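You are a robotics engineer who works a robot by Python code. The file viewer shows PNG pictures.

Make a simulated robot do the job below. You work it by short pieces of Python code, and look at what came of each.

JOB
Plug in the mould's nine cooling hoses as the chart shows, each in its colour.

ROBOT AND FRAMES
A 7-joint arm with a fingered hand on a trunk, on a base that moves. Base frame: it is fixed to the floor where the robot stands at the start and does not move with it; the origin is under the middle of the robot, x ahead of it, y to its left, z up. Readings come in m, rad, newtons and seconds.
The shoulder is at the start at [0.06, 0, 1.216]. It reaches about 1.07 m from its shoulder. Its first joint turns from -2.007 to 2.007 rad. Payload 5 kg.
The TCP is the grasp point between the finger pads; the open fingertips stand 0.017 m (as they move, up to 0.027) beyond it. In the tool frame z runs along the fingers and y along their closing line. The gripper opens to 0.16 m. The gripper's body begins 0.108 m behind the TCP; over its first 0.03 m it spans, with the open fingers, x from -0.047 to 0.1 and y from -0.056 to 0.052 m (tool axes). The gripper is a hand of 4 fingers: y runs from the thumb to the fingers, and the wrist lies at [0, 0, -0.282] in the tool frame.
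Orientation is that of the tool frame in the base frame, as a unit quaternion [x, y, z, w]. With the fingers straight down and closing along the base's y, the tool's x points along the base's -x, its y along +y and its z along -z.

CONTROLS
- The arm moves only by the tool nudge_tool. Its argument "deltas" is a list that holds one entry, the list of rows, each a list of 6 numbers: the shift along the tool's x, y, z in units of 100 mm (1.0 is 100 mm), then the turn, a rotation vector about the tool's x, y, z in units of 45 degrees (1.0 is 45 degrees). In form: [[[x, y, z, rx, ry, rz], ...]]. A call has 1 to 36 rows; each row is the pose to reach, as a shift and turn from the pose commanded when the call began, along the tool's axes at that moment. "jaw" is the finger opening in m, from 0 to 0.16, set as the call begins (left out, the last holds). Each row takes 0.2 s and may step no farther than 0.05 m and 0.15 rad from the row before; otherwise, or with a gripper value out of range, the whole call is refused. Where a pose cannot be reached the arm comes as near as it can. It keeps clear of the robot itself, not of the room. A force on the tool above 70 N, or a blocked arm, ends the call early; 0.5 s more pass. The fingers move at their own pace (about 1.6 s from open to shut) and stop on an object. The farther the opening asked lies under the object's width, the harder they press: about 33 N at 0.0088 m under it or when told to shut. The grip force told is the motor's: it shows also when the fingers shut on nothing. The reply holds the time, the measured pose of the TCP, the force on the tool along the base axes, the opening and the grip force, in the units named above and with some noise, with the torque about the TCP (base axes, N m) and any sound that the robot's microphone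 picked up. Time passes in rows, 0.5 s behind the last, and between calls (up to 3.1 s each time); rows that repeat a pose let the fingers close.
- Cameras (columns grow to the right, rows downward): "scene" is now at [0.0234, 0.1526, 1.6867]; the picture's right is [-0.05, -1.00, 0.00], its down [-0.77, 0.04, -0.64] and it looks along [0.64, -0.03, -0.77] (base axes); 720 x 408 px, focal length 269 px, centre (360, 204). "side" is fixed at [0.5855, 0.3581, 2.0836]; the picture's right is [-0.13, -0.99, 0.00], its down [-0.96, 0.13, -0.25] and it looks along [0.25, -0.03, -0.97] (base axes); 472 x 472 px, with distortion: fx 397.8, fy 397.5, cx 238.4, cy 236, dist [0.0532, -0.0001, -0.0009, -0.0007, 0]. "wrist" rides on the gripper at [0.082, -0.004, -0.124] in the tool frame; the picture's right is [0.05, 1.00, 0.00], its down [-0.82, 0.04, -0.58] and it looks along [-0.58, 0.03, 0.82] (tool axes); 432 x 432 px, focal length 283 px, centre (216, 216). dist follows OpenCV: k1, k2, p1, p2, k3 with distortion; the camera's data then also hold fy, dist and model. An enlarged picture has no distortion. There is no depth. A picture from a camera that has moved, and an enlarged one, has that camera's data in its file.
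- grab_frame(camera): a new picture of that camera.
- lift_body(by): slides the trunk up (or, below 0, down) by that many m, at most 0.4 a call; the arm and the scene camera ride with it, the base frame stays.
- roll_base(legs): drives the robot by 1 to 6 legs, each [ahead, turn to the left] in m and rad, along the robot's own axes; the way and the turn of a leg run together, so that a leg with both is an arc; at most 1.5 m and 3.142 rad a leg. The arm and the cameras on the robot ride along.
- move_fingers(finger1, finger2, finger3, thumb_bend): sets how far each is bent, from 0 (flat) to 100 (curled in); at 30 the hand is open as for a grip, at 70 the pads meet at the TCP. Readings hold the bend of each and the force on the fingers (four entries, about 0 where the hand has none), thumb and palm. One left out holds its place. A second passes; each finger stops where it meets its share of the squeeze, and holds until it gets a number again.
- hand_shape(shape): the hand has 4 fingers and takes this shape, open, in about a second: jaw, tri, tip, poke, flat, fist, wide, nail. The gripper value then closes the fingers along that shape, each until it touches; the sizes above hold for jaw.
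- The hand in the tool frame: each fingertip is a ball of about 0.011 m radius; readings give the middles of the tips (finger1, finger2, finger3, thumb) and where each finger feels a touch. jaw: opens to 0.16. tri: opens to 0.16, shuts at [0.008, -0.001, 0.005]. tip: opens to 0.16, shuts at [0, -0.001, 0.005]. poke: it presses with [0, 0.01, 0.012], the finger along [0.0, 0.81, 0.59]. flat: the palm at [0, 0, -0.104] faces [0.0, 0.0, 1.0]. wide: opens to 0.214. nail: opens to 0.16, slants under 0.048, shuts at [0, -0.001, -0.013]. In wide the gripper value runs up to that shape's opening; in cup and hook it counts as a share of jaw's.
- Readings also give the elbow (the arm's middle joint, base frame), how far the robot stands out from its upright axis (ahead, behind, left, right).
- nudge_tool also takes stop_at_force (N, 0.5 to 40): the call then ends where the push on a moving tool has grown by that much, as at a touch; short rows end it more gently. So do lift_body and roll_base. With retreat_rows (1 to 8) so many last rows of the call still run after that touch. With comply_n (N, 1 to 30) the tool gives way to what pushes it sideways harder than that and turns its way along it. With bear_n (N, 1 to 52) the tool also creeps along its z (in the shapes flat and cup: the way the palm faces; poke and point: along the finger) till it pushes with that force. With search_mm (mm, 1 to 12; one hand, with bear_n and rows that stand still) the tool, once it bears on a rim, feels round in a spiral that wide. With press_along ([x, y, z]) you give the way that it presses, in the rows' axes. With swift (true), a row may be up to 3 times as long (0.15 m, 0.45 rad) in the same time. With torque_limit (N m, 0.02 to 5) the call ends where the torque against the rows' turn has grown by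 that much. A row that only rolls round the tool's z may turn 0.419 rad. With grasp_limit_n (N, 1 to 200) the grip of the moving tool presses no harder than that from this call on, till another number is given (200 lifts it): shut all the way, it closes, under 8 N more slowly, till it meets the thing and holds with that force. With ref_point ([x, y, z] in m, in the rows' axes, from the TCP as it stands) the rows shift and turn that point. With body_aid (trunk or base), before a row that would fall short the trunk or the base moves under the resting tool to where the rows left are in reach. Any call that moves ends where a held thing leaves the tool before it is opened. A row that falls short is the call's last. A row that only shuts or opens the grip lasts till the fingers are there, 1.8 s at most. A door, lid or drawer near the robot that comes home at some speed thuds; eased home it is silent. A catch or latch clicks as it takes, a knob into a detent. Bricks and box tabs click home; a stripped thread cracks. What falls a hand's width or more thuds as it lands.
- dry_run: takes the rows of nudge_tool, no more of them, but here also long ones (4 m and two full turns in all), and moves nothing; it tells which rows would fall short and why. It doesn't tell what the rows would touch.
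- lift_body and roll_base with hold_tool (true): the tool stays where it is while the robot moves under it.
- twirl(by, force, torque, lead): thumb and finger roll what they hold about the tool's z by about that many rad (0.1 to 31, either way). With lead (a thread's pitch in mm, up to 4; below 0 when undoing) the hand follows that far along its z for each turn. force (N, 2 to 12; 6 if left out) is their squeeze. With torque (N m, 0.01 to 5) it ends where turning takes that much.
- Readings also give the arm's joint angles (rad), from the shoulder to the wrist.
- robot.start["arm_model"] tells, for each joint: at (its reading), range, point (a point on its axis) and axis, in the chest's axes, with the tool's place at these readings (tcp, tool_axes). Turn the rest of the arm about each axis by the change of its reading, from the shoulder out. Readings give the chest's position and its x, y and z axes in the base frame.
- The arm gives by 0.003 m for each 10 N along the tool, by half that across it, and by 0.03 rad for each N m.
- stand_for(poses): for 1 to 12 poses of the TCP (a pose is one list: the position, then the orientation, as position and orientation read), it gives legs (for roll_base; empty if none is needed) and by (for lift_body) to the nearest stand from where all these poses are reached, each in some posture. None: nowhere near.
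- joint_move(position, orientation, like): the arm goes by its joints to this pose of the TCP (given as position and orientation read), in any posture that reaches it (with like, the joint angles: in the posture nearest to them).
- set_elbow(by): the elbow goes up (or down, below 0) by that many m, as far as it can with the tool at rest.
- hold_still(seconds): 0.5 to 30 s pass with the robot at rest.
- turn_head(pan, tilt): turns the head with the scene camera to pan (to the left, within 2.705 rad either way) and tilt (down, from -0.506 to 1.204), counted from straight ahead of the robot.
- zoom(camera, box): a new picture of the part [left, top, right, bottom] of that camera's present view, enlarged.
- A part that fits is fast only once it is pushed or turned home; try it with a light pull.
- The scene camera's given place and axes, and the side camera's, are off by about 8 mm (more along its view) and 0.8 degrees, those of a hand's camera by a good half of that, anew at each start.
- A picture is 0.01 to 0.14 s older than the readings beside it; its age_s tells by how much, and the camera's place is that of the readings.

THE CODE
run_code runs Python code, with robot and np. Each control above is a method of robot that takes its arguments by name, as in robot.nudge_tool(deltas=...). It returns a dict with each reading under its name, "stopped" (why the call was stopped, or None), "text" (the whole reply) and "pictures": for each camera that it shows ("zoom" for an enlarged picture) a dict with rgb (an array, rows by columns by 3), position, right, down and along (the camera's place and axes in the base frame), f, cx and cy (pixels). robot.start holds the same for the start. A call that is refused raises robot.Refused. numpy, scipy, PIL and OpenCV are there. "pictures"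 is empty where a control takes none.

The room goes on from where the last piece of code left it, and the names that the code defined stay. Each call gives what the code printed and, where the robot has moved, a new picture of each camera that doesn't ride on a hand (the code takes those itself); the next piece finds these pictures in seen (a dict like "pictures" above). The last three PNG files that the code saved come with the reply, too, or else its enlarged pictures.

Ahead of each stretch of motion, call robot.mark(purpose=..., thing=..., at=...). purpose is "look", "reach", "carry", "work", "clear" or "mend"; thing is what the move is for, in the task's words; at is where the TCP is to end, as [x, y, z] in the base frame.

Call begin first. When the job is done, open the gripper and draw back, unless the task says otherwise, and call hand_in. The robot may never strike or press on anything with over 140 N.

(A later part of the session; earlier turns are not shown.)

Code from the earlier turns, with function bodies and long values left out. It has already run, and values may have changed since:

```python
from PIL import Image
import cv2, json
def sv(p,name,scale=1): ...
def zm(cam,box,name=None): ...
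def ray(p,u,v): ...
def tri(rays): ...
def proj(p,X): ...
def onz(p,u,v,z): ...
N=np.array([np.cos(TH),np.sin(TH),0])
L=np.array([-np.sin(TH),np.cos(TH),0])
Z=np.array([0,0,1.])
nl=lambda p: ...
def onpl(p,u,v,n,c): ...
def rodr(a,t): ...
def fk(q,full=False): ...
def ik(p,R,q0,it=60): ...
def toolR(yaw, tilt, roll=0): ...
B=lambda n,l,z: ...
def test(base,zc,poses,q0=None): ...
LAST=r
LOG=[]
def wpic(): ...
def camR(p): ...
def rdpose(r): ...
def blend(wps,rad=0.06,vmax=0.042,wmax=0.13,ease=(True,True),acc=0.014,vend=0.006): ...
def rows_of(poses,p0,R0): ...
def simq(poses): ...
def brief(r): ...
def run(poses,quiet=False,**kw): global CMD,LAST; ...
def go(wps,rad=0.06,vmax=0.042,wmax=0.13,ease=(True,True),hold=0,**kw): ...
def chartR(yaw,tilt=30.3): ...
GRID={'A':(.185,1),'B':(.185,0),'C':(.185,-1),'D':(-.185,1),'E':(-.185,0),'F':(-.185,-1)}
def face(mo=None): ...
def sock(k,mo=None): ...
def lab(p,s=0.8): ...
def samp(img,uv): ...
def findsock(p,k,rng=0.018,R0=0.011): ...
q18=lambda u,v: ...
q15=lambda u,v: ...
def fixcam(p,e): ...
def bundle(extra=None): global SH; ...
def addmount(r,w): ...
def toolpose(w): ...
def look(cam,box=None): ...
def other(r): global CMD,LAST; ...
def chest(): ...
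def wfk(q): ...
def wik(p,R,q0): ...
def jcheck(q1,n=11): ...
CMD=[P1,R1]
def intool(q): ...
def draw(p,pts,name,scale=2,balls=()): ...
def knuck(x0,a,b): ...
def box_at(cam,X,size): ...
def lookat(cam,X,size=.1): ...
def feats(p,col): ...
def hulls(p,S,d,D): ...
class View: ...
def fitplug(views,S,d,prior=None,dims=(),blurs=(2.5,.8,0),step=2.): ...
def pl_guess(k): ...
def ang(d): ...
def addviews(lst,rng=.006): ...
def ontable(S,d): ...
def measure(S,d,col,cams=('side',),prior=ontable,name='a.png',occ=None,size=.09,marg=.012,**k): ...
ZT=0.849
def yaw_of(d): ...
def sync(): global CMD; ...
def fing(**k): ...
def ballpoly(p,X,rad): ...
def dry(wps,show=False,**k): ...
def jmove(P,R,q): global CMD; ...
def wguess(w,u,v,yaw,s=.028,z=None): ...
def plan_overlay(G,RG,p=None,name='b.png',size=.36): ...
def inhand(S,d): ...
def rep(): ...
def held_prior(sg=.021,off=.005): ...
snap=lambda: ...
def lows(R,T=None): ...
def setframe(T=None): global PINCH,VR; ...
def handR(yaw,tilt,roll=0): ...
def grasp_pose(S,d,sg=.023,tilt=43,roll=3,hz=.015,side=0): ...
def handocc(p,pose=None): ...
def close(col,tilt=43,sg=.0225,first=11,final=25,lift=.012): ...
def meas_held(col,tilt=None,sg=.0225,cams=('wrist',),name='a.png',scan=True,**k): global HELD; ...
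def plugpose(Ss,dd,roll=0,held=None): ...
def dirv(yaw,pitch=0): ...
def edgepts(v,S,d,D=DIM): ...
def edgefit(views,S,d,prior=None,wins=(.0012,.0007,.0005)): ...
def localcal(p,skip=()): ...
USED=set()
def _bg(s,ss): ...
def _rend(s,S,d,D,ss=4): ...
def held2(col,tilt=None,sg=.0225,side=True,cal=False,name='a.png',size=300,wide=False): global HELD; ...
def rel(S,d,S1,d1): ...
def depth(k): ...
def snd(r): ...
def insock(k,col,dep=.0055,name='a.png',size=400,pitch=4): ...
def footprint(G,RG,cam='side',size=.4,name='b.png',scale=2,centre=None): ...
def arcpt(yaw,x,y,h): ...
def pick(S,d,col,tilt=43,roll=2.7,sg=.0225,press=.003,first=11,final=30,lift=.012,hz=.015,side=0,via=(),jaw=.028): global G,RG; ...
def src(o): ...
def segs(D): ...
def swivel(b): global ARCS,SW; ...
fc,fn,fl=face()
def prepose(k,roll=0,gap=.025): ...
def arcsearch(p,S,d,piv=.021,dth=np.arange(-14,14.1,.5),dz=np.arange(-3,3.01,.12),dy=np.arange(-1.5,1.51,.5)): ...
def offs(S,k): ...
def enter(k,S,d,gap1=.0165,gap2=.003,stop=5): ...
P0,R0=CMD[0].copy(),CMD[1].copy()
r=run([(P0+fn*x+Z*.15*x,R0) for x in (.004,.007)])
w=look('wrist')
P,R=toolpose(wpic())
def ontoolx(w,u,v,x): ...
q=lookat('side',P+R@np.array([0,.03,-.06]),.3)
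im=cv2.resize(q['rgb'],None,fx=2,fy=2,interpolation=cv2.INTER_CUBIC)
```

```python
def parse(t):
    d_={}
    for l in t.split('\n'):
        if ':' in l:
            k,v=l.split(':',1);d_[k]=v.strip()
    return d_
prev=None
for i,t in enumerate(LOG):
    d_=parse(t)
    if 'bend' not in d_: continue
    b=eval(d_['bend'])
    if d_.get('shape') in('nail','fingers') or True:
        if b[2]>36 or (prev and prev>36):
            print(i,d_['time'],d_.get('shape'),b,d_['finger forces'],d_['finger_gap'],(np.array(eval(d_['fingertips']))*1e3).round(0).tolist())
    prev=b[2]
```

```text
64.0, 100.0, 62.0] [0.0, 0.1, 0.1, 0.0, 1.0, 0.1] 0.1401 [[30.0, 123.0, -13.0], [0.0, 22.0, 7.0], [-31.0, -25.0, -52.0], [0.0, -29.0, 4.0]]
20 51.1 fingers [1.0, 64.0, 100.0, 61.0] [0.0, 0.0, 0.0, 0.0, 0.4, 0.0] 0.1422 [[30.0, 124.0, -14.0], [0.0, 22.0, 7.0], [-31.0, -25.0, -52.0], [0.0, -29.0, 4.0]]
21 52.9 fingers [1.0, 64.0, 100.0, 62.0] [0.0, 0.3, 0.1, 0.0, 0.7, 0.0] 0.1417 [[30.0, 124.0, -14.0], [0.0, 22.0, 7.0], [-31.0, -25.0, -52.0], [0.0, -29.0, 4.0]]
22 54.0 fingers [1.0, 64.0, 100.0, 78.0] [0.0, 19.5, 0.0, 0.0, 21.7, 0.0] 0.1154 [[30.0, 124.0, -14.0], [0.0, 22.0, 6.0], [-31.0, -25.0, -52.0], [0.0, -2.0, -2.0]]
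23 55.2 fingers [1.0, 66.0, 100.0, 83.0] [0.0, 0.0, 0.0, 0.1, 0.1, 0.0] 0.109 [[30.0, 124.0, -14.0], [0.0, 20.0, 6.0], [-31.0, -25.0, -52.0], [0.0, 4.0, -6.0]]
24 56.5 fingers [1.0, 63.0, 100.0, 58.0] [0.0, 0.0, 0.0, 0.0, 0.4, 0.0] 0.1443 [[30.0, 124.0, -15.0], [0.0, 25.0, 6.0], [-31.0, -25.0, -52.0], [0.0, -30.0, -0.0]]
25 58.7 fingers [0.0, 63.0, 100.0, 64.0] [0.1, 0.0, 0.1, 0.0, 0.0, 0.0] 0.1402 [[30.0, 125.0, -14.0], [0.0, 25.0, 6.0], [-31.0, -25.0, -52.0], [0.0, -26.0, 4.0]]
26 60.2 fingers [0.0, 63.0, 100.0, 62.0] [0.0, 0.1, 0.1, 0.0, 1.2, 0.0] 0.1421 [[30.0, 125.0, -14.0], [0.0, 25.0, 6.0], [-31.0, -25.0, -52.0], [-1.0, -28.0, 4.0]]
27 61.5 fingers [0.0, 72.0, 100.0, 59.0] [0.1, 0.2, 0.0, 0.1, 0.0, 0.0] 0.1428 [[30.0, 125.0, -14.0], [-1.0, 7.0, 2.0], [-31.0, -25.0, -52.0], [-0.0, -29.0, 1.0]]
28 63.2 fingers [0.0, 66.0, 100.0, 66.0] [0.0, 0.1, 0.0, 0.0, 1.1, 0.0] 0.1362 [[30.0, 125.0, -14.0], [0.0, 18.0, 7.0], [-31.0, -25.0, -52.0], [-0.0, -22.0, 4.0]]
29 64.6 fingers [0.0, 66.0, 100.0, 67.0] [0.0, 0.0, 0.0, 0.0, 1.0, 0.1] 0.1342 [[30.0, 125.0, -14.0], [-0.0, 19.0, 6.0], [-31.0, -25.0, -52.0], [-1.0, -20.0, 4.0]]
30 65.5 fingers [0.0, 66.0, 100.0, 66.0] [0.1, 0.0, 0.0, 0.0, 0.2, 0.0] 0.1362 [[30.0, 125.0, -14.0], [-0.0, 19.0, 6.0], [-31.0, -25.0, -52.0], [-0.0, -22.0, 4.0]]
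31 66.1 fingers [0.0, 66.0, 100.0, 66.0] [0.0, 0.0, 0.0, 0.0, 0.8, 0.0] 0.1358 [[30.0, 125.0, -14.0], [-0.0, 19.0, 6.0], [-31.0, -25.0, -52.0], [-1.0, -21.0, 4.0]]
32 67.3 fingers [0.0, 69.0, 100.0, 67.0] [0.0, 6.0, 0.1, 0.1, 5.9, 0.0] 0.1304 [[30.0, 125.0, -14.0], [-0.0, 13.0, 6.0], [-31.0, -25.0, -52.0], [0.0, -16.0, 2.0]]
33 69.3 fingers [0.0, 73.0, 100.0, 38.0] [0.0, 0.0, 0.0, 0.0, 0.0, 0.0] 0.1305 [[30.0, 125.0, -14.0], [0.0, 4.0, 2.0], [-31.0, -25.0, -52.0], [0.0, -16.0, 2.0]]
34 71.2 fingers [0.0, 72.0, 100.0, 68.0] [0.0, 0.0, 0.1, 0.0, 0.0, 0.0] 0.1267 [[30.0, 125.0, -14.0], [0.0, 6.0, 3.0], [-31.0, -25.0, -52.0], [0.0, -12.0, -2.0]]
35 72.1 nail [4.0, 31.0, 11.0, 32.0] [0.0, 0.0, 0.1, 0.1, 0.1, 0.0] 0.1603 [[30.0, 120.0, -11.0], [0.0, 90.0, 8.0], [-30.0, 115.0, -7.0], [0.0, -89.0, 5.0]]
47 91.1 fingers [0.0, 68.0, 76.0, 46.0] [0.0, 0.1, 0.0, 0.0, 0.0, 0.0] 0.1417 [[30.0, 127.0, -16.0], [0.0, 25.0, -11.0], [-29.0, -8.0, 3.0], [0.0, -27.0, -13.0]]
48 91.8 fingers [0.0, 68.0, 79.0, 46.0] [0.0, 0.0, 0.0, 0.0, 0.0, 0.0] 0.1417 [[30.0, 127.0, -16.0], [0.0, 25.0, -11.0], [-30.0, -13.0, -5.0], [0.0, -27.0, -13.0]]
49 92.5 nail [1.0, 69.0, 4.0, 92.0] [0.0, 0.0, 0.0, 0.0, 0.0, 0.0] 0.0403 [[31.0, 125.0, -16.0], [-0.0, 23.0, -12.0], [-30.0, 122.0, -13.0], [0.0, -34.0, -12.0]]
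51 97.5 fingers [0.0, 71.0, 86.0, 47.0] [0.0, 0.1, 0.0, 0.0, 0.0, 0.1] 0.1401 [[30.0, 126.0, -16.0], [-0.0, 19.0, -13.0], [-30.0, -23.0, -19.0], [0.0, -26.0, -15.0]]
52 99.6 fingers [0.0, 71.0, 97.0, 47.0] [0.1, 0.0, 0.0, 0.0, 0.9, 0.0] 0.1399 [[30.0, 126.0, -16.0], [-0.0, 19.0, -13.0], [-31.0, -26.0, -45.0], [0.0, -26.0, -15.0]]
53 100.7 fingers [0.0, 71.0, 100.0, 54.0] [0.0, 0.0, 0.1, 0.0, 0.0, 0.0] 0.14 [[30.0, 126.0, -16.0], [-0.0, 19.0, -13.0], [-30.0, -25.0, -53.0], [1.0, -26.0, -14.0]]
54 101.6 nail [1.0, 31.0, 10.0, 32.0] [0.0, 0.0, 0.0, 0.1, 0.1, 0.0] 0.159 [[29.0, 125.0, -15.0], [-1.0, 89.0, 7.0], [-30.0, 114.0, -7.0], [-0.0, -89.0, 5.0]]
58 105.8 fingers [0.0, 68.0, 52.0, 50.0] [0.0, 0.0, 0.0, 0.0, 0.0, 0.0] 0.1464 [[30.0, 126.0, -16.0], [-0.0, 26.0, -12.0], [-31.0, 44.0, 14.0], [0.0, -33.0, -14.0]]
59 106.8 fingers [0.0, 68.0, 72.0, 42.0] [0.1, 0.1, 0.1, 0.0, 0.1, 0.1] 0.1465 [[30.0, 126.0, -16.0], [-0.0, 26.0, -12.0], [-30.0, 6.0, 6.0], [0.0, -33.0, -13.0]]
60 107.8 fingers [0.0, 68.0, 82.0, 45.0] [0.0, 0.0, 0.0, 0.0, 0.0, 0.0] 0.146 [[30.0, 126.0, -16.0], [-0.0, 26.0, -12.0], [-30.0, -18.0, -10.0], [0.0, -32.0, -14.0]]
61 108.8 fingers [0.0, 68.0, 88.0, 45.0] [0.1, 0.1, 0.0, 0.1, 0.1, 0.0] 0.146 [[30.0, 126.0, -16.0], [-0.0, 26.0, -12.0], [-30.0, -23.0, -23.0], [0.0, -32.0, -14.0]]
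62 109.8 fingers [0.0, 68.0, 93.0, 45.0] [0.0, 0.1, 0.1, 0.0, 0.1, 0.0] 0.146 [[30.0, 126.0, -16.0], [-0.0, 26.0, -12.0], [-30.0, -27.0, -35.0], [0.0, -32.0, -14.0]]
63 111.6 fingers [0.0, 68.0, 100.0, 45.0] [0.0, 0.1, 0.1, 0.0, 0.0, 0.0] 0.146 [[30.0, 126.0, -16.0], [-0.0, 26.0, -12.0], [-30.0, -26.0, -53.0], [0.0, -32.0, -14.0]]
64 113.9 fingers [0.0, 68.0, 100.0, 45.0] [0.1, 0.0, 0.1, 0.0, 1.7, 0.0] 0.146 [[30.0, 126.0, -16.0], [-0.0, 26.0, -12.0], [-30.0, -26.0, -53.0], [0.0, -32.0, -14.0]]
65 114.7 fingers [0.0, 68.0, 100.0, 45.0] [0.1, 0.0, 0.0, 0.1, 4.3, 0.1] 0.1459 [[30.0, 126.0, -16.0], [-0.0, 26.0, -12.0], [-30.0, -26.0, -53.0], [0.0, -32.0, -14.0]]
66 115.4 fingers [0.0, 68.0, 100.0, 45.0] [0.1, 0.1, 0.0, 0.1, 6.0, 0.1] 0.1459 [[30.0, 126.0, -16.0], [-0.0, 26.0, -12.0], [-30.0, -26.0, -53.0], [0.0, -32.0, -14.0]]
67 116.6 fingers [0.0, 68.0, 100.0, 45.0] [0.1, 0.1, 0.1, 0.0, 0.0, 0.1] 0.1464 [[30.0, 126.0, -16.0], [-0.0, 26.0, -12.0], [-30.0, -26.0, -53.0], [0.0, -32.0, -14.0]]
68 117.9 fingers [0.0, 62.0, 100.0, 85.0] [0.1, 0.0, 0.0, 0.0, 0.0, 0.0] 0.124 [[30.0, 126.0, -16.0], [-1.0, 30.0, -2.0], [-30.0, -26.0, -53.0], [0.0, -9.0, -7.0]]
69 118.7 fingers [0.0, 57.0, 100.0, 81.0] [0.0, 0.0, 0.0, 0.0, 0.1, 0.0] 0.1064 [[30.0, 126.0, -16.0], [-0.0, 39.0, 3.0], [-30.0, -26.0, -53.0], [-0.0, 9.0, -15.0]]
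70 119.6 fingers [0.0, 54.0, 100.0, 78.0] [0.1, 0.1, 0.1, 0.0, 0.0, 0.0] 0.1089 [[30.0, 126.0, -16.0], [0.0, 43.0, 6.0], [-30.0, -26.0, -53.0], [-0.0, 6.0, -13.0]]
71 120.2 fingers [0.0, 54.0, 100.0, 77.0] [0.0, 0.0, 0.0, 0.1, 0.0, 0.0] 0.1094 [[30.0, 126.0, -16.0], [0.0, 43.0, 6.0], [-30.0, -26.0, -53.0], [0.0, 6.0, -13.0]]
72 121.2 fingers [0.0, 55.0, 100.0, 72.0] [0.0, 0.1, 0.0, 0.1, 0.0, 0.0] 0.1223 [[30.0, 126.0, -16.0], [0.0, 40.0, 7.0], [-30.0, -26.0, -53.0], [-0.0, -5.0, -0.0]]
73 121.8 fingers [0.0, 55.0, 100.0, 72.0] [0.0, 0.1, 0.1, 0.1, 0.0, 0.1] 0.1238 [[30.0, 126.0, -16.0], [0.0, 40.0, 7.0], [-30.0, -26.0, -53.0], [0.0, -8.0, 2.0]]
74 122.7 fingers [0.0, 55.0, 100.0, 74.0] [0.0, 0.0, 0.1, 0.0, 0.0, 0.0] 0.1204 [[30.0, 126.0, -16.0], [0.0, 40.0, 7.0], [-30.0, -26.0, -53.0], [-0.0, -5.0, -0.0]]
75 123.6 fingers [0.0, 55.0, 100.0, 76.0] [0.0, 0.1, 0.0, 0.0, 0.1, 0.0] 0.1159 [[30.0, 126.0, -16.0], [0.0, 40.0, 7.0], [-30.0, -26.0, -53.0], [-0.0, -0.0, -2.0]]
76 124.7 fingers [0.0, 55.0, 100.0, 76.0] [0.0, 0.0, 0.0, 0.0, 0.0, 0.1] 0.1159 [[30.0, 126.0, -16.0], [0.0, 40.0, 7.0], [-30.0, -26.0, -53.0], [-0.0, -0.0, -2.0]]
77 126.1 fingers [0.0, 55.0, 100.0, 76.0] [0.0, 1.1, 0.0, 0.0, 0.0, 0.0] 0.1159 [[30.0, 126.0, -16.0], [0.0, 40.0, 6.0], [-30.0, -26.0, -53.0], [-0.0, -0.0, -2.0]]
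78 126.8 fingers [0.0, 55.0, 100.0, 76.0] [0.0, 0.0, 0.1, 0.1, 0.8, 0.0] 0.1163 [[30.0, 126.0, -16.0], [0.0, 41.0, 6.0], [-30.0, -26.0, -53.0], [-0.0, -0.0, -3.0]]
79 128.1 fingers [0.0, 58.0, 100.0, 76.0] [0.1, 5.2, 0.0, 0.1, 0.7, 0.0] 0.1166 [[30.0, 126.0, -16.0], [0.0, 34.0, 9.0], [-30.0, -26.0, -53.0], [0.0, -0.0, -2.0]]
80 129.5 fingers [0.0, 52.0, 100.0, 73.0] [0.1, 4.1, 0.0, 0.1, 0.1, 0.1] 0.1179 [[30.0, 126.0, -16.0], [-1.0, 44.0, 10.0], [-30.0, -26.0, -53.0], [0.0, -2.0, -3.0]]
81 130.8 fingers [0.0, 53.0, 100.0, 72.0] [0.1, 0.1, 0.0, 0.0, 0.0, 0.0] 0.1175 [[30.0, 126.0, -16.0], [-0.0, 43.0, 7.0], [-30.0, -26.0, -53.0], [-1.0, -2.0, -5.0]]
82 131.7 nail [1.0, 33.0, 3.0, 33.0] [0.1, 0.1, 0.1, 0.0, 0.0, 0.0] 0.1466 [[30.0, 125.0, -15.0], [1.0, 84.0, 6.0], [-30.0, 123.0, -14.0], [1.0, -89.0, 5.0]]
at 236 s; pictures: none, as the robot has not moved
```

```python
def hand_spheres(op=0.):
    ch=[[((0,.0137+op,-.011),.011),((0,.0395+op*.9,-.0176),.011),((0,.0615+op*.5,-.053),.012),((0,.04,-.105),.013)],
        [((0,-.019-op,-.014),.0125),((0,-.0403-op*.9,-.0213),.0135),((0,-.063-op*.5,-.0546),.016),((0,-.04,-.115),.02)],
        [((.03,.04,-.105),.013),((.03,.125,-.016),.0115)],[((-.03,.04,-.105),.013),((-.03,.125,-.016),.0115)],
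        [((.082,-.004,-.124),.027),((.03,0,-.14),.027)],[((-.02,-.025,-.135),.032),((-.02,.025,-.135),.032),((.02,.025,-.135),.032),((.02,-.025,-.135),.032)],[((0,0,-.17),.04),((0,0,-.28),.045)]]
    out=[]
    for nme,c in zip(('f2','th','f1','f3','cam','palm','wrist'),ch):
        for (a,ra),(b,rb) in zip(c[:-1],c[1:]):
            a,b=np.array(a),np.array(b)
            for t in np.linspace(0,1,int(np.linalg.norm(b-a)/.005)+2): out.append((nme,*(a+(b-a)*t),ra+(rb-ra)*t))
    return np.array([o[0] for o in out]),np.array([o[1:] for o in out],float)
def clearance(P,R,used,op=0.,own=None):
    nm,H=hand_spheres(op);X=P+H[:,:3]@R.T-fc;r=H[:,3];x=-(X@fn);y=X@fl;z=X[:,2];res=[]
    for k in used:
        if k==own: continue
        c=sock(k)-fc;rad=np.hypot(y-c@fl,z-c[2])
        dd=np.minimum(np.hypot(np.maximum(rad-.009,0),np.maximum(x-.028,0)),np.hypot(np.maximum(rad-.005,0),np.maximum(x-.042,0)))-r
        i=dd.argmin();res.append((dd[i],nm[i]+'-'+k))
    def box(x0,y0,y1,z0,z1,name):
        dd=np.sqrt(np.maximum(x-x0,0)**2+np.maximum(np.maximum(y0-y,y-y1),0)**2+np.maximum(np.maximum(z0-z,z-z1),0)**2)-r;i=dd.argmin();res.append((dd[i],nm[i]+'-'+name))
    zc=fc[2]
    box(0,-.122,.122,-1,1.085-zc,'face');box(.01,-.14,.14,1.085-zc,1.11-zc,'top');box(.01,-.14,.14,-1,.875-zc,'base')
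    box(0,.16,.21,-1,1.09-zc,'mfL');box(0,-.21,-.16,-1,1.09-zc,'mfR');box(1,-1,1,-1,ZT-zc,'bench')
    return sorted(res)
def nomheld(sg,tilt=43,yaw=-1.1):
    t=np.radians(tilt);d=np.array([-np.cos(t),np.radians(yaw),np.sin(t)]);d/=np.linalg.norm(d)
    return np.array([0,-.0008,-.0123])+d*sg+np.array([np.sin(t),0,np.cos(t)])*.0056,d
order=['10','5','C','1','12','F','11','8','E','4','7','D','6','3','A','2'];used=['9','B']
for k in order:
    o=[]
    for roll in (-25,-15,-5,5,15,25,35,45,60):
        P,R=plugpose(sock(k),fn,roll,held=nomheld(.027));c=[x for x in clearance(P,R,used,op=.003) if not(x[1] in('f3-face','f3-mfL','f3-mfR'))][0];o.append('%d:%.0f%s'%(roll,c[0]*1e3,c[1] if c[0]<.006 else ''))
    print(k,' '.join(o));used.append(k)
```

```text
10 -25:-11f2-9 -15:-8f2-9 -5:-2f2-9 5:3f2-9 15:9 25:17 35:20 45:15 60:10
5 -25:-5f3-B -15:3f3-B -5:14 5:13 15:15 25:15 35:11 45:-2f3-top 60:-11f3-top
C -25:-10f1-bench -15:9 -5:15 5:15 15:12 25:5th-9 35:6th-9 45:5f2-B 60:-8f2-B
1 -25:3f1-B -15:14 -5:15 5:15 15:15 25:15 35:15 45:15 60:12
12 -25:-12f3-10 -15:-12f3-10 -5:-1f3-10 5:0f1-10 15:9 25:26 35:20 45:15 60:10
F -25:-10f1-bench -15:3f3-12 -5:14 5:13 15:15 25:15 35:15 45:15 60:12
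11 -25:-12f3-9 -15:-12f3-9 -5:-2f2-10 5:-5f3-5 15:-12f3-5 25:-14th-12 35:-9th-12 45:1th-12 60:10
8 -25:2f1-10 -15:5f1-10 -5:23 5:28 15:28 25:18 35:4f3-top 45:-10f3-top 60:-11f3-top
E -25:-5f3-8 -15:3f3-8 -5:14 5:13 15:15 25:15 35:4f3-top 45:-10f3-top 60:-5f3-top
4 -25:17 -15:20 -5:9 5:-3f3-top 15:-11f3-top 25:-8f3-top 35:8 45:15 60:12
7 -25:-12f3-5 -15:-12f3-5 -5:-1f3-5 5:-5f3-1 15:-12f3-1 25:-14th-8 35:-9th-8 45:-10f3-top 60:-11f3-top
D -25:-5f3-4 -15:3f3-4 -5:9 5:-3f3-top 15:-11f3-top 25:-8f3-top 35:8 45:15 60:15
6 -25:-11f2-5 -15:-8f2-5 -5:-2f2-5 5:-3th-7 15:-10th-7 25:-14th-7 35:-9th-7 45:-10f3-top 60:-11f3-top
3 -25:-12f3-1 -15:-12f3-1 -5:-1f3-1 5:-3f3-top 15:-11f3-top 25:-14th-4 35:-9th-4 45:1th-4 60:5th-8
A -25:15 -15:15 -5:15 5:15 15:12 25:5th-1 35:6th-1 45:11 60:15
2 -25:-11f2-1 -15:-8f2-1 -5:-2f2-1 5:-3f3-top 15:-10th-3 25:-14th-3 35:-9th-3 45:1th-3 60:5th-7
at 236 s; pictures: none, as the robot has not moved
```

```python
ROLLS=list(range(-25,66,5));PORTS=list(GRID)
CL={}
for k in PORTS:
    for roll in ROLLS:
        P,R=plugpose(sock(k),fn,roll,held=nomheld(.027))
        P=sock(k)+rodr(Z,np.radians(1.5))@(P-sock(k));R=rodr(Z,np.radians(1.5))@R
        c=clearance(P,R,PORTS,op=.003,own=k);dct={}
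        for v,nme in c:
            a,b=nme.split('-')
            if a=='f3' and b in('face','mfL','mfR'): continue
            dct[b]=v
        CL[k,roll]=dct
def bestroll(k,used):
    o=[]
    for roll in ROLLS:
        v=min(x for b,x in CL[k,roll].items() if b in used or b not in GRID)
        o.append((min(v,.008)*1e3-abs(roll-5)*.04,roll,v))
    return max(o)
HOSES=[('5','10'),('C','1'),('12','F'),('11','8'),('E','4'),('7','D'),('6','3'),('A','2')]
def above(k,used): return sum(1 for u in used if GRID[u][1]>GRID[k][1] and abs(GRID[u][0]-GRID[k][0])<.01)
from functools import lru_cache
def cost(k,used):
    s,roll,v=bestroll(k,used);return (8-s)**2*.3+(8-s)*.5+above(k,used)*2
@lru_cache(None)
def dp(mask):
    if mask==255: return [(0,())]
    used=['9','B']+[x for i,h_ in enumerate(HOSES) if mask>>i&1 for x in h_];o=[]
    for i,h_ in enumerate(HOSES):
        if mask>>i&1: continue
        for a,b in (h_,h_[::-1]):
            c=cost(a,used)+cost(b,used+[a])
            o+=[(c+x,(a,b)+y) for x,y in dp(mask|1<<i)]
    return sorted(o)[:40]
seenh=set()
for c,o in dp(0):
    key=tuple(frozenset(o[i:i+2]) for i in range(0,16,2))
    if key in seenh: continue
    seenh.add(key);used=['9','B'];s=''
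    for k in o:
        _,roll,v=bestroll(k,used);s+=' %s(%d,%.0f%s)'%(k,roll,v*1e3,'^'*above(k,used));used.append(k)
    print(round(c,1),s)
```

```text
28.6  10(15,10) 5(5,14) 3(-5,11) 6(15,10) 7(15,10^) D(-5,11) 1(5,15) C(5,15^) 11(25,6^^) 8(30,11) 12(25,6^) F(30,7^) 2(55,10) A(5,15) E(5,14^) 4(45,9)
28.6  10(15,10) 5(5,14) 3(-5,11) 6(15,10) 7(15,10^) D(-5,11) 1(5,15) C(5,15^) 11(25,6^^) 8(30,11) 12(25,6^) F(30,7^) E(5,14^) 4(45,9) 2(55,10) A(5,15)
28.6  10(15,10) 5(5,14) 3(-5,11) 6(15,10) 7(15,10^) D(-5,11) 1(5,15) C(5,15^) 11(25,6^^) 8(30,11) 2(55,10) A(5,15) 12(25,6^) F(30,7^) E(5,14^) 4(45,9)
28.6  10(15,10) 5(5,14) 3(-5,11) 6(15,10) 7(15,10^) D(-5,11) 11(25,6^^) 8(30,11) 1(5,15) C(5,15^) 12(25,6^) F(30,7^) 2(55,10) A(5,15) E(5,14^) 4(45,9)
28.6  10(15,10) 5(5,14) 3(-5,11) 6(15,10) 7(15,10^) D(-5,11) 11(25,6^^) 8(30,11) 1(5,15) C(5,15^) 12(25,6^) F(30,7^) E(5,14^) 4(45,9) 2(55,10) A(5,15)
28.6  10(15,10) 5(5,14) 3(-5,11) 6(15,10) 7(15,10^) D(-5,11) 11(25,6^^) 8(30,11) 1(5,15) C(5,15^) 2(55,10) A(5,15) 12(25,6^) F(30,7^) E(5,14^) 4(45,9)
28.6  10(15,10) 5(5,14) 3(-5,11) 6(15,10) 7(15,10^) D(-5,11) 11(25,6^^) 8(30,11) 12(25,6^) F(30,7^) 1(5,15) C(5,15^) 2(55,10) A(5,15) E(5,14^) 4(45,9)
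28.6  10(15,10) 5(5,14) 3(-5,11) 6(15,10) 7(15,10^) D(-5,11) 11(25,6^^) 8(30,11) 12(25,6^) F(30,7^) 1(5,15) C(5,15^) E(5,14^) 4(45,9) 2(55,10) A(5,15)
28.6  10(15,10) 5(5,14) 3(-5,11) 6(15,10) 7(15,10^) D(-5,11) 11(25,6^^) 8(30,11) 12(25,6^) F(30,7^) E(5,14^) 4(45,9) 1(5,15) C(5,15^) 2(55,10) A(5,15)
at 236 s; pictures: none, as the robot has not moved
```

```python
swivel(False);COL='k';PM={};ims=[]
for k in ('K1a','K1b','K2a','K2b','K3a','K3b'):
    S,d=pl_guess(k);S,d,im=measure(S,d,'k',name=None);PM[k]=(S,d);ims.append(im)
Image.fromarray(np.vstack([np.hstack(ims[:3]),np.hstack(ims[3:])])).save('a.png')
S,d=PM['K2a'];G,RG=grasp_pose(S,d,sg=.031,tilt=41,roll=2.4);footprint(G,RG)
P0,R0=CMD
wps=[(P0-fn*.015,R0),(P0-fn*.05+Z*.04,R0),(B(.76,.28,1.02),handR(40,35,3)),(G+Z*.06,RG),(G,RG)]
poses=blend([tuple(CMD)]+wps,rad=.05)
r=robot.dry_run(deltas=[rows_of(poses,*CMD)]);print(len(poses),r['text'].split('\nfingertips')[0]);print(simq(poses).round(2))
```

```text
plug [0.7939 0.0987 0.8573] (90.8, -2.7) 131
plug [0.7611 0.0973 0.8566] (93.3, -6.4) 397
plug [0.6971 0.1039 0.8574] (103.1, -2.5) 42
plug [0.6427 0.0864 0.8572] (106.5, -3.5) 174
plug [ 0.5817 -0.1096  0.8573] (-74.0, -2.4) 464
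plug [ 0.5494 -0.1091  0.859 ] (-104.9, 4.2) 183
20 every row is in reach
[[-0.18  1.21  0.52  1.54  1.15 -0.75 -2.27  0.  ]
 [-0.17  1.15  0.53  1.62  1.16 -0.78 -2.24  0.  ]
 [-0.13  1.08  0.55  1.73  1.12 -0.78 -2.21  0.  ]
 [-0.03  1.03  0.57  1.86  0.94 -0.7  -2.21  0.  ]
 [ 0.1   1.    0.59  1.96  0.75 -0.61 -2.24  0.  ]
 [ 0.23  0.98  0.62  2.03  0.56 -0.51 -2.3   0.  ]
 [ 0.36  0.97  0.65  2.09  0.38 -0.39 -2.38  0.  ]
 [ 0.49  0.97  0.68  2.11  0.21 -0.26 -2.47  0.  ]
 [ 0.61  1.    0.71  2.11  0.05 -0.11 -2.58  0.  ]
 [ 0.72  1.06  0.74  2.07 -0.1   0.03 -2.71  0.  ]
 [ 0.81  1.14  0.77  2.01 -0.24  0.19 -2.85  0.  ]
 [ 0.88  1.21  0.79  1.94 -0.35  0.36 -3.    0.  ]
 [ 0.98  1.33  0.88  1.86 -0.68  0.57 -3.    0.  ]
 [ 1.13  1.58  1.09  1.77 -1.16  0.91 -3.    0.  ]
 [ 1.22  1.85  1.3   1.68 -1.56  1.33 -3.    0.05]
 [ 1.21  1.87  1.31  1.59 -1.57  1.45 -3.    0.12]
 [ 1.18  1.87  1.29  1.49 -1.57  1.55 -3.    0.18]
 [ 1.15  1.89  1.26  1.42 -1.57  1.57 -3.    0.21]
 [ 1.13  1.92  1.24  1.37 -1.57  1.55 -3.    0.22]
 [ 1.12  1.93  1.23  1.34 -1.57  1.54 -3.    0.23]]
at 236 s; pictures: scene, side, a.png, b.png
```

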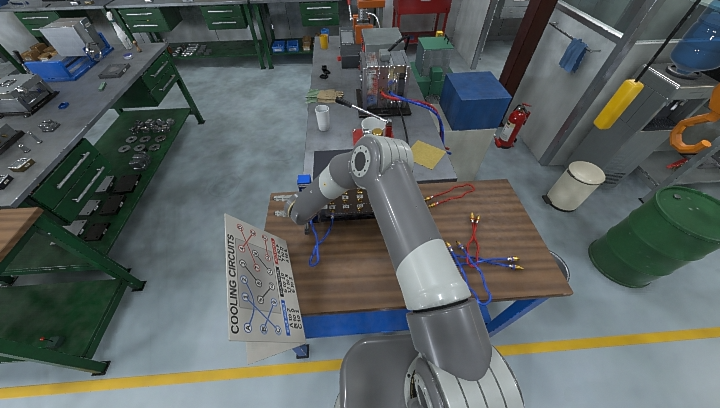

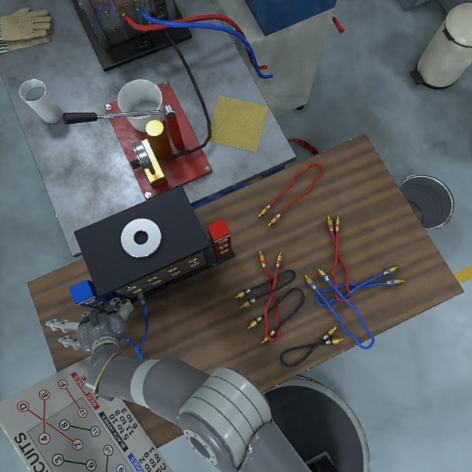

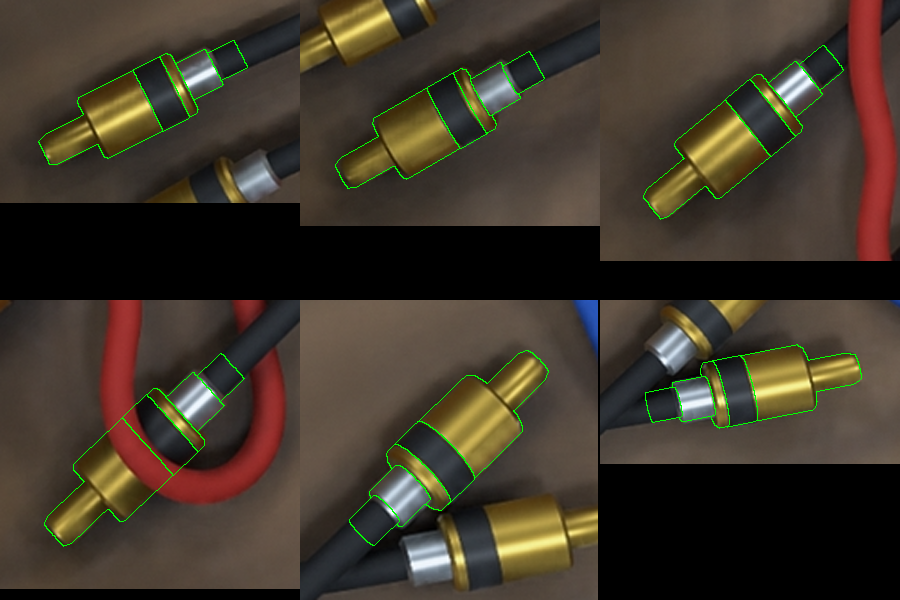

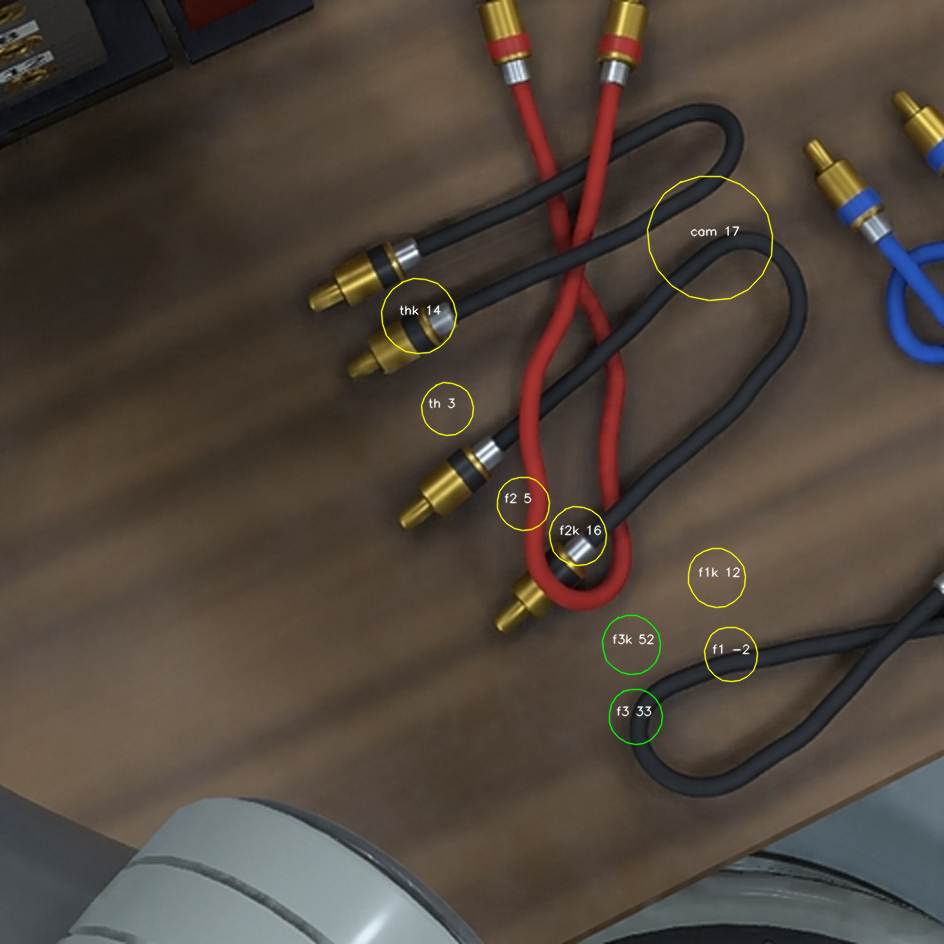

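```python
class Ortho:
    def __init__(s,n0,l0,size=.36,px=900,cam='side',h=.008):
        s.n0,s.l0,s.size,s.px=n0,l0,size,px;s.k=px/size
        q=lookat(cam,B(n0,l0,ZT+h),size*1.33);s.q=q
        v,u=np.mgrid[0:px,0:px];n=n0+(px/2-v)/s.k;l=l0+(px/2-u)/s.k
        X=n[...,None]*N+l[...,None]*L+Z*(ZT+h)+B(0,0,0);uv=proj(q,X).astype(np.float32)
        s.im=cv2.remap(q['rgb'],uv[...,0],uv[...,1],cv2.INTER_CUBIC)
    def uv(s,X):
        a=np.array([nl(x) for x in np.atleast_2d(X)]);return np.c_[s.px/2-(a[:,1]-s.l0)*s.k,s.px/2-(a[:,0]-s.n0)*s.k]
    def pt(s,u,v,h=.009): return B(s.n0+(s.px/2-v)/s.k,s.l0+(s.px/2-u)/s.k,ZT+h)
    def show(s,name='a.png',hands=(),plugs=(),hmax=.03,paths=()):
        im=np.clip(s.im.astype(float)*1.25,0,255).astype(np.uint8).copy()
        for n in np.arange(np.ceil((s.n0-s.size/2)/.05),(s.n0+s.size/2)/.05)*.05:
            v=int(s.px/2-(n-s.n0)*s.k);im[v:v+1,::6]=200;cv2.putText(im,'%.2f'%n,(2,v-3),0,.42,(255,255,255),1,cv2.LINE_AA)
        for l in np.arange(np.ceil((s.l0-s.size/2)/.05),(s.l0+s.size/2)/.05)*.05:
            u=int(s.px/2-(l-s.l0)*s.k);im[::6,u:u+1]=200;cv2.putText(im,'%.2f'%l,(u+2,12),0,.42,(255,255,255),1,cv2.LINE_AA)
        for j,(P,R,op) in enumerate(hands):
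            nm,H=hand_spheres(op);X=P+H[:,:3]@R.T;U=s.uv(X)
            for lev,c in ((.008,(255,60,255)),(.018,(255,255,0)),(hmax,(0,255,0))):
                M=np.zeros(im.shape[:2],np.uint8)
                for x,u,r_ in zip(X,U,H[:,3]):
                    dz=max(x[2]-ZT-lev,0)
                    if dz<r_: cv2.circle(M,tuple(np.round(u*8).astype(int)),int(np.sqrt(r_**2-dz**2)*s.k*8),255,-1,shift=3)
                cs,_=cv2.findContours(M,cv2.RETR_LIST,cv2.CHAIN_APPROX_NONE);cv2.drawContours(im,cs,-1,c if j==len(hands)-1 else tuple(int(x*.6) for x in c),1,cv2.LINE_AA)
        for S,d in plugs:
            y=np.cross(Z,d);pts=[S+d*a+y*b for a,b in((.014,.004),(0,.004),(0,.009),(-.028,.009),(-.028,.005),(-.037,.005))];pts+=[S+d*a-y*b for a,b in((-.037,.005),(-.028,.005),(-.028,.009),(0,.009),(0,.004),(.014,.004))]
            cv2.polylines(im,[s.uv(pts).round().astype(np.int32)],True,(0,255,255),1,cv2.LINE_AA)
        for p_ in paths: cv2.polylines(im,[s.uv(p_).round().astype(np.int32)],False,(255,255,255),1,cv2.LINE_AA)
        Image.fromarray(im).save(name)
O=Ortho(.62,-.04,.36)
S,d=PM['K3a'];piv=S-d*.037+N*.012;d1=dirv(-15,0);S1=piv+d1*.037
G,RG=grasp_pose(S1,d1,sg=.03,tilt=43,roll=2.7)
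O.show('a.png',hands=[(G,RG,.009)],plugs=[(S1,d1),PM['K3a']])
O2=Ortho(.76,0.03,.36)
S,d=PM['K1a'];piv=S-d*.037+N*.01;d1=dirv(45,0);S1=piv+d1*.037
G,RG=grasp_pose(S1,d1,sg=.03,tilt=40,roll=2.3)
O2.show('b.png',hands=[(G,RG,.009)],plugs=[(S1,d1)])
```

```text
at 236 s; pictures: a.png, b.png
```

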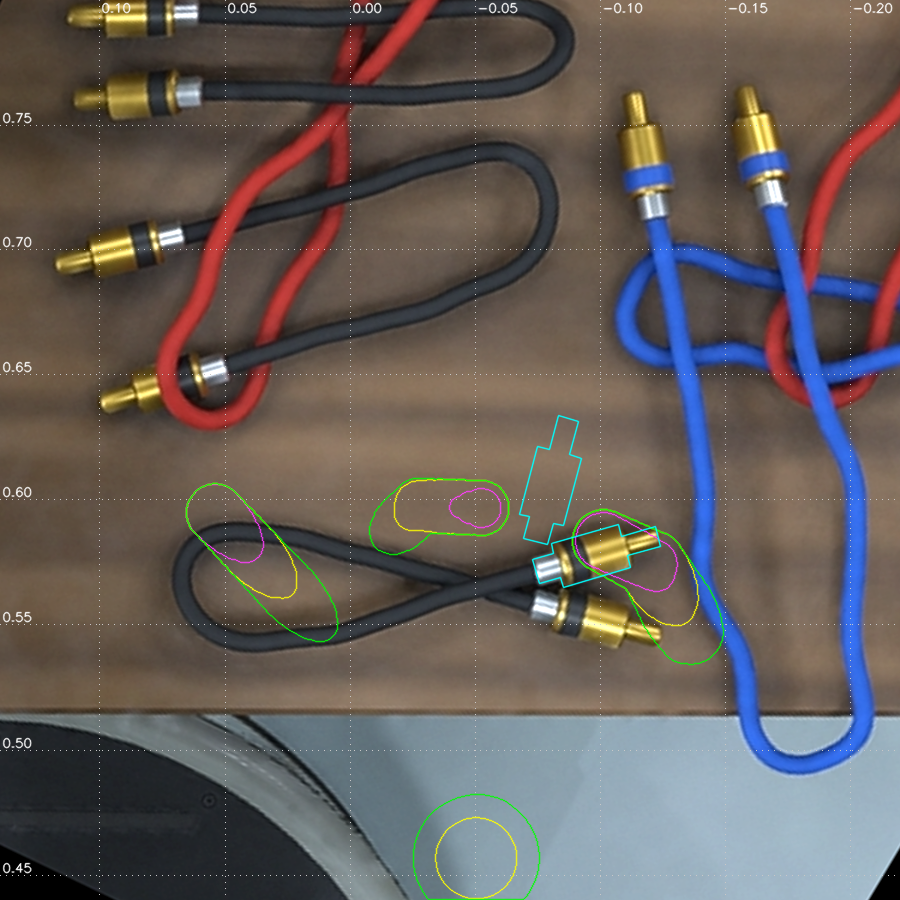

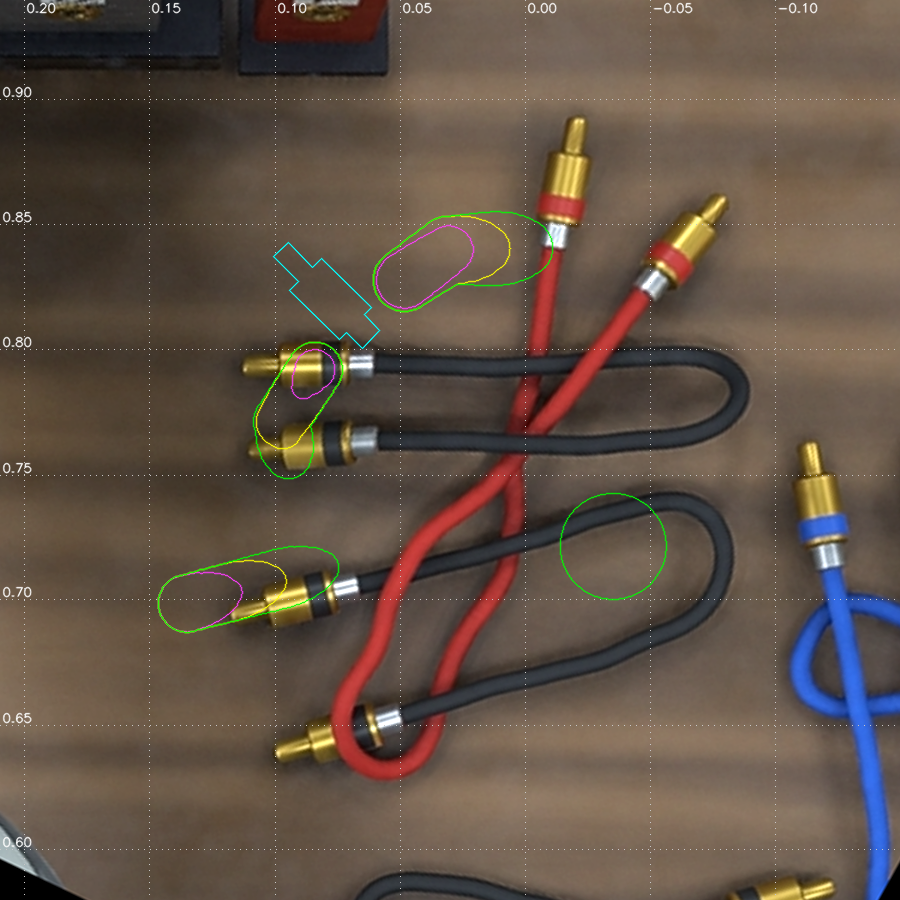

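```python
def tug(k,col,back=.007):
    P0,R0=CMD[0].copy(),CMD[1].copy();Pa=(toolpose(wpic())[0]+np.array(LAST['position']))/2
    tgt=Pa-fn*back;r=run([(P0+(tgt-P0)*x,R0) for x in (.3,.65,1,1)],quiet=True);snd(r)
    Pb=(toolpose(wpic())[0]+np.array(LAST['position']))/2
    print('tug: F',nl(np.array(r['force'])).round(1),'hand came back %.1f mm'%((Pa-Pb)@fn*1e3));return r
def letgo(k,wps,jaw=.024,jaw2=None,thing='',nxt='',at=None,back=.025,up=.02,show=False,vmax=.038,rad=.04):
    P0,R0=CMD[0].copy(),CMD[1].copy()
    out=(P0-fn*back+R0@np.array([-.73,0,-.68])*up*1.0+Z*0,R0)
    poses=dry([(P0-fn*.008,R0),out]+wps,rad=rad,vmax=vmax,show=show)
    robot.mark(purpose='clear',thing=thing,at=out[0].tolist());USED.add(k)
    r=run([tuple(CMD)]*2+poses[:3],jaw=jaw,quiet=True)
    if r['stopped']: return r
    robot.mark(purpose='reach',thing=nxt,at=(poses[-1][0] if at is None else at).tolist())
    return run(poses[3:],**({} if jaw2 is None else dict(jaw=jaw2)))
tug('B','b');S,d,m=(None,)*3;COL='b';swivel(True);insock('B','b',pitch=0,dep=.001,name='c.png')
swivel(False);COL='k'
Rs=handR(35,39,2.3);f2=np.array([0,.0325,-.011])
hov=B(.7775,.109,ZT+.048)-Rs@f2
r=letgo('B',[(B(.80,.36,1.05),handR(15,40,4)),(hov+Z*.05+L*.02,Rs),(hov,Rs)],jaw=.028,jaw2=.044,thing='blue hose plug in port B',nxt='black hose, first plug',at=hov-Z*.03,show=True);rep()
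S,d,im=measure(*PM['K1a'],'k',cams=('side','wrist'),occ=handocc)
O=Ortho(.78,.07,.3);O.show('b.png',hands=[(CMD[0]-Z*.03,CMD[1],.018)],plugs=[(S,d)])
```

```text
tug: F [11.6  2.1  0.2] hand came back 1.8 mm
sockets 1 [-0.8 -0. ] [0. 0.]
gap 1.0 mm dir (-0.1, -0.1) (24.9, 1.20000000000001, 0.2, -0.4, 'alt', 13.5, -1.999999999999993) pinch back 15.6 left -0.8 up 9.3
16 rows
[[-0.17  1.18  0.52  1.61  1.12 -0.78 -2.21  0.  ]
 [ 0.03  0.99  0.59  1.95  0.86 -0.72 -2.13  0.  ]
 [ 0.35  0.94  0.66  2.15  0.46 -0.58 -2.17  0.  ]
 [ 0.64  1.08  0.66  2.1   0.05 -0.39 -2.3   0.  ]
 [ 0.91  1.25  0.7   1.93 -0.33 -0.08 -2.5   0.  ]
 [ 0.98  1.41  0.7   1.8  -0.45  0.01 -2.6   0.  ]]
t 242.6 nl [0.7991 0.0886 0.886 ] err [-3.0377  0.675   0.257 ] F [ 0.7 -0.8  0.3] T [0.   0.   0.02] gap 0.0462 grip 0.0 q [ 0.99  1.41  0.7   1.8  -0.48  0.01 -2.56]  
 pinch z 0.8957 ff [0.0, 0.1, 0.1, 0.1, 0.1, 0.0] touch None tips [[30.4, 123.7, -15.5], [0.6, 31.2, -11.0], [-29.3, 125.2, -15.3], [-0.3, -35.4, -13.8]]
plug [0.7938 0.0986 0.8586] (90.7, -5.8) 483
at 243 s; pictures: scene, side, c.png, a.png, b.png
```

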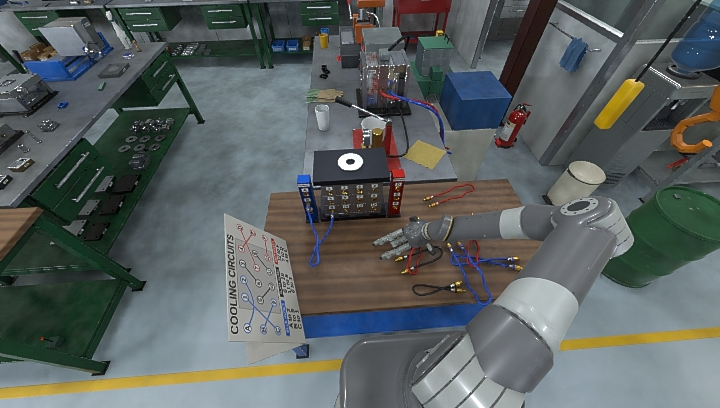

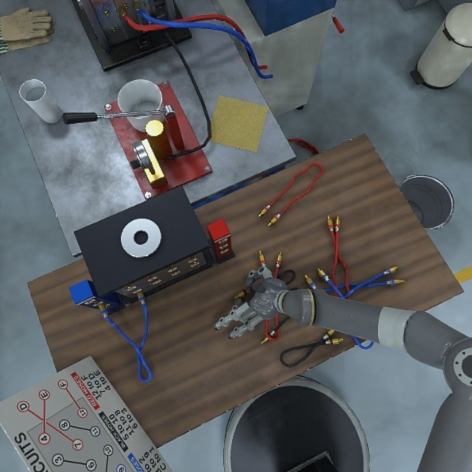

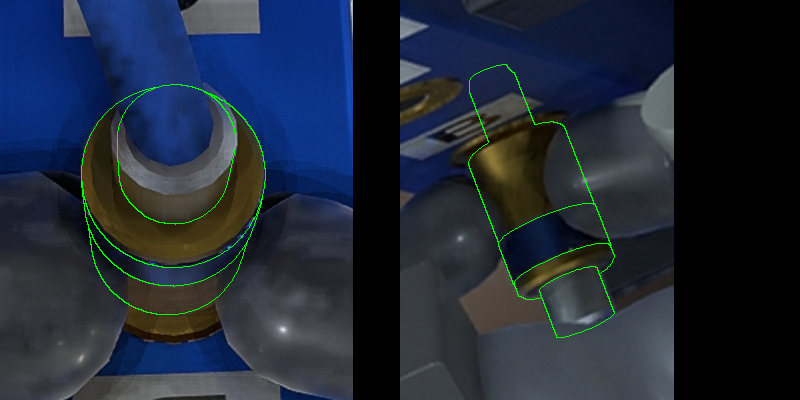

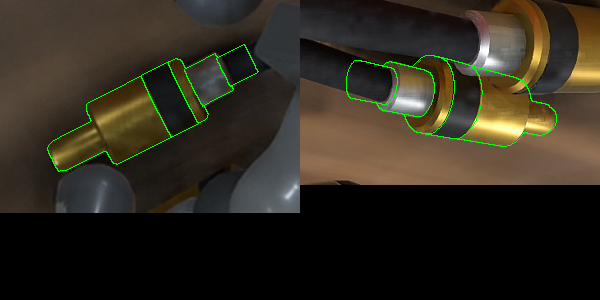

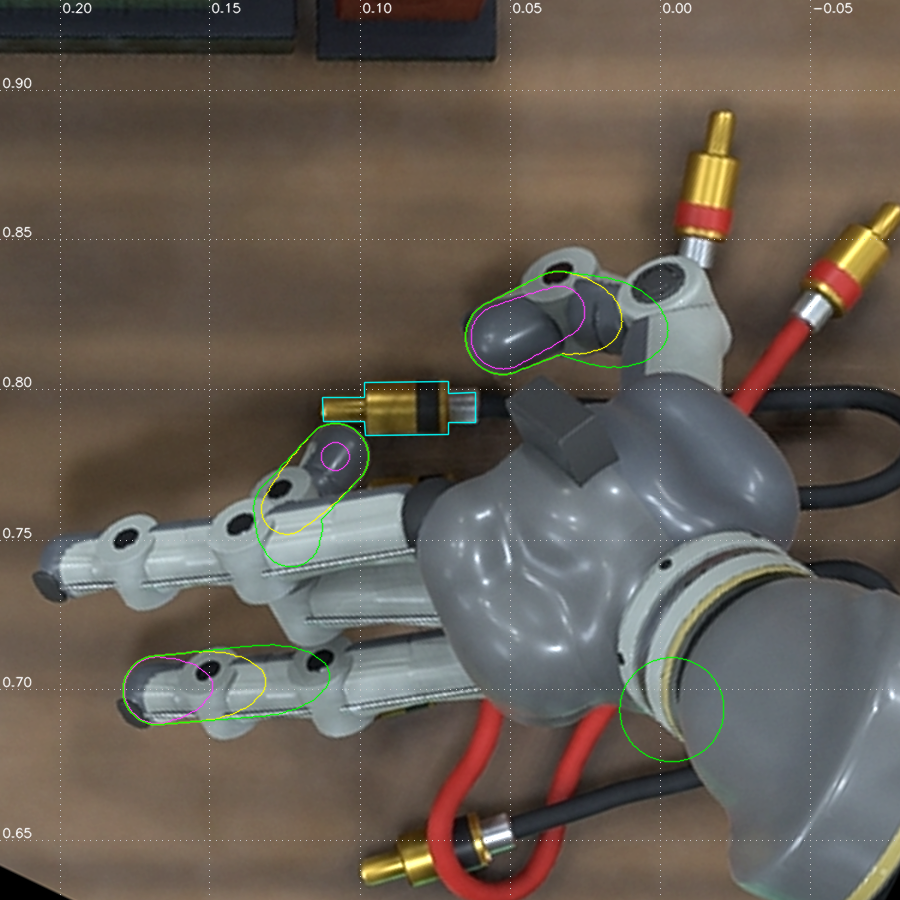

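```python
def actual():
    P,R=toolpose(wpic());return (P*2+np.array(LAST['position']))/3,R
Sp,dp=S,d;piv=Sp-dp*.037
T=np.array(LAST['fingertips']);f2=T[1]
Pa,Ra=actual();e=(Pa-CMD[0])*np.array([.6,.6,0]);print('err',nl(Pa-CMD[0])*1e3)
h=.018
for i in range(4): print(i,round((h+(Rs@(T[i]-f2))[2])*1e3,1))
st=B(.7775,.1085,ZT+h)-e
w=[(st+Z*.012-Rs@f2,Rs),(st-Rs@f2,Rs)]
for y,x,yy in ((82,.043,.0155),(70,.040,.017),(58,.036,.0185),(47,.034,.0185),(37,.033,.0185)): w.append((arcpt(y,x,yy,h)+N*.004*(90-y)/50-Rs@f2,Rs))
d1=dirv(38,0);S1=piv+N*.006+d1*.037
G,RG=grasp_pose(S1,d1,sg=.029,tilt=41,roll=2.5)
w.append((G+Z*.016,RG))
robot.mark(purpose='work',thing='black hose, first plug: turn it clear of its twin',at=(G+Z*.016).tolist())
r=run(dry(w,rad=.004,vmax=.009,wmax=.1));rep()
swivel(True)
S,d,im=measure(S1,d1,'k',cams=('side','wrist'),occ=handocc,marg=.02)
G,RG=grasp_pose(S,d,sg=.03,tilt=41,roll=2.5)
O=Ortho(.78,.07,.3);O.show('b.png',hands=[(G,RG,.009)],plugs=[(S,d)]);sv(look('wrist'),'c.png',1.5)
```

```text
err [-2.9502  0.0633  0.1473]
0 10.6
1 18.0
2 48.1
3 15.1
t 245.2 nl [0.8077 0.0736 0.8703] err [-3.7698 -0.5143 -0.0948] F [ 1.   0.4 -0.5] T [ 0.03 -0.02 -0.03] gap 0.0421 grip 0.0 q [ 1.05  1.52  0.77  1.7  -0.6   0.14 -2.66]  
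 pinch z 0.8792 ff [0.0, 0.0, 0.1, 0.0, 0.0, 0.0] touch None tips [[29.9, 124.2, -14.3], [0.0, 33.1, -11.1], [-29.3, 125.2, -15.3], [-0.8, -34.5, -12.8]]
plug [0.8193 0.0934 0.8585] (76.5, -6.4) 294
at 245 s; pictures: scene, side, a.png, b.png, c.png
```

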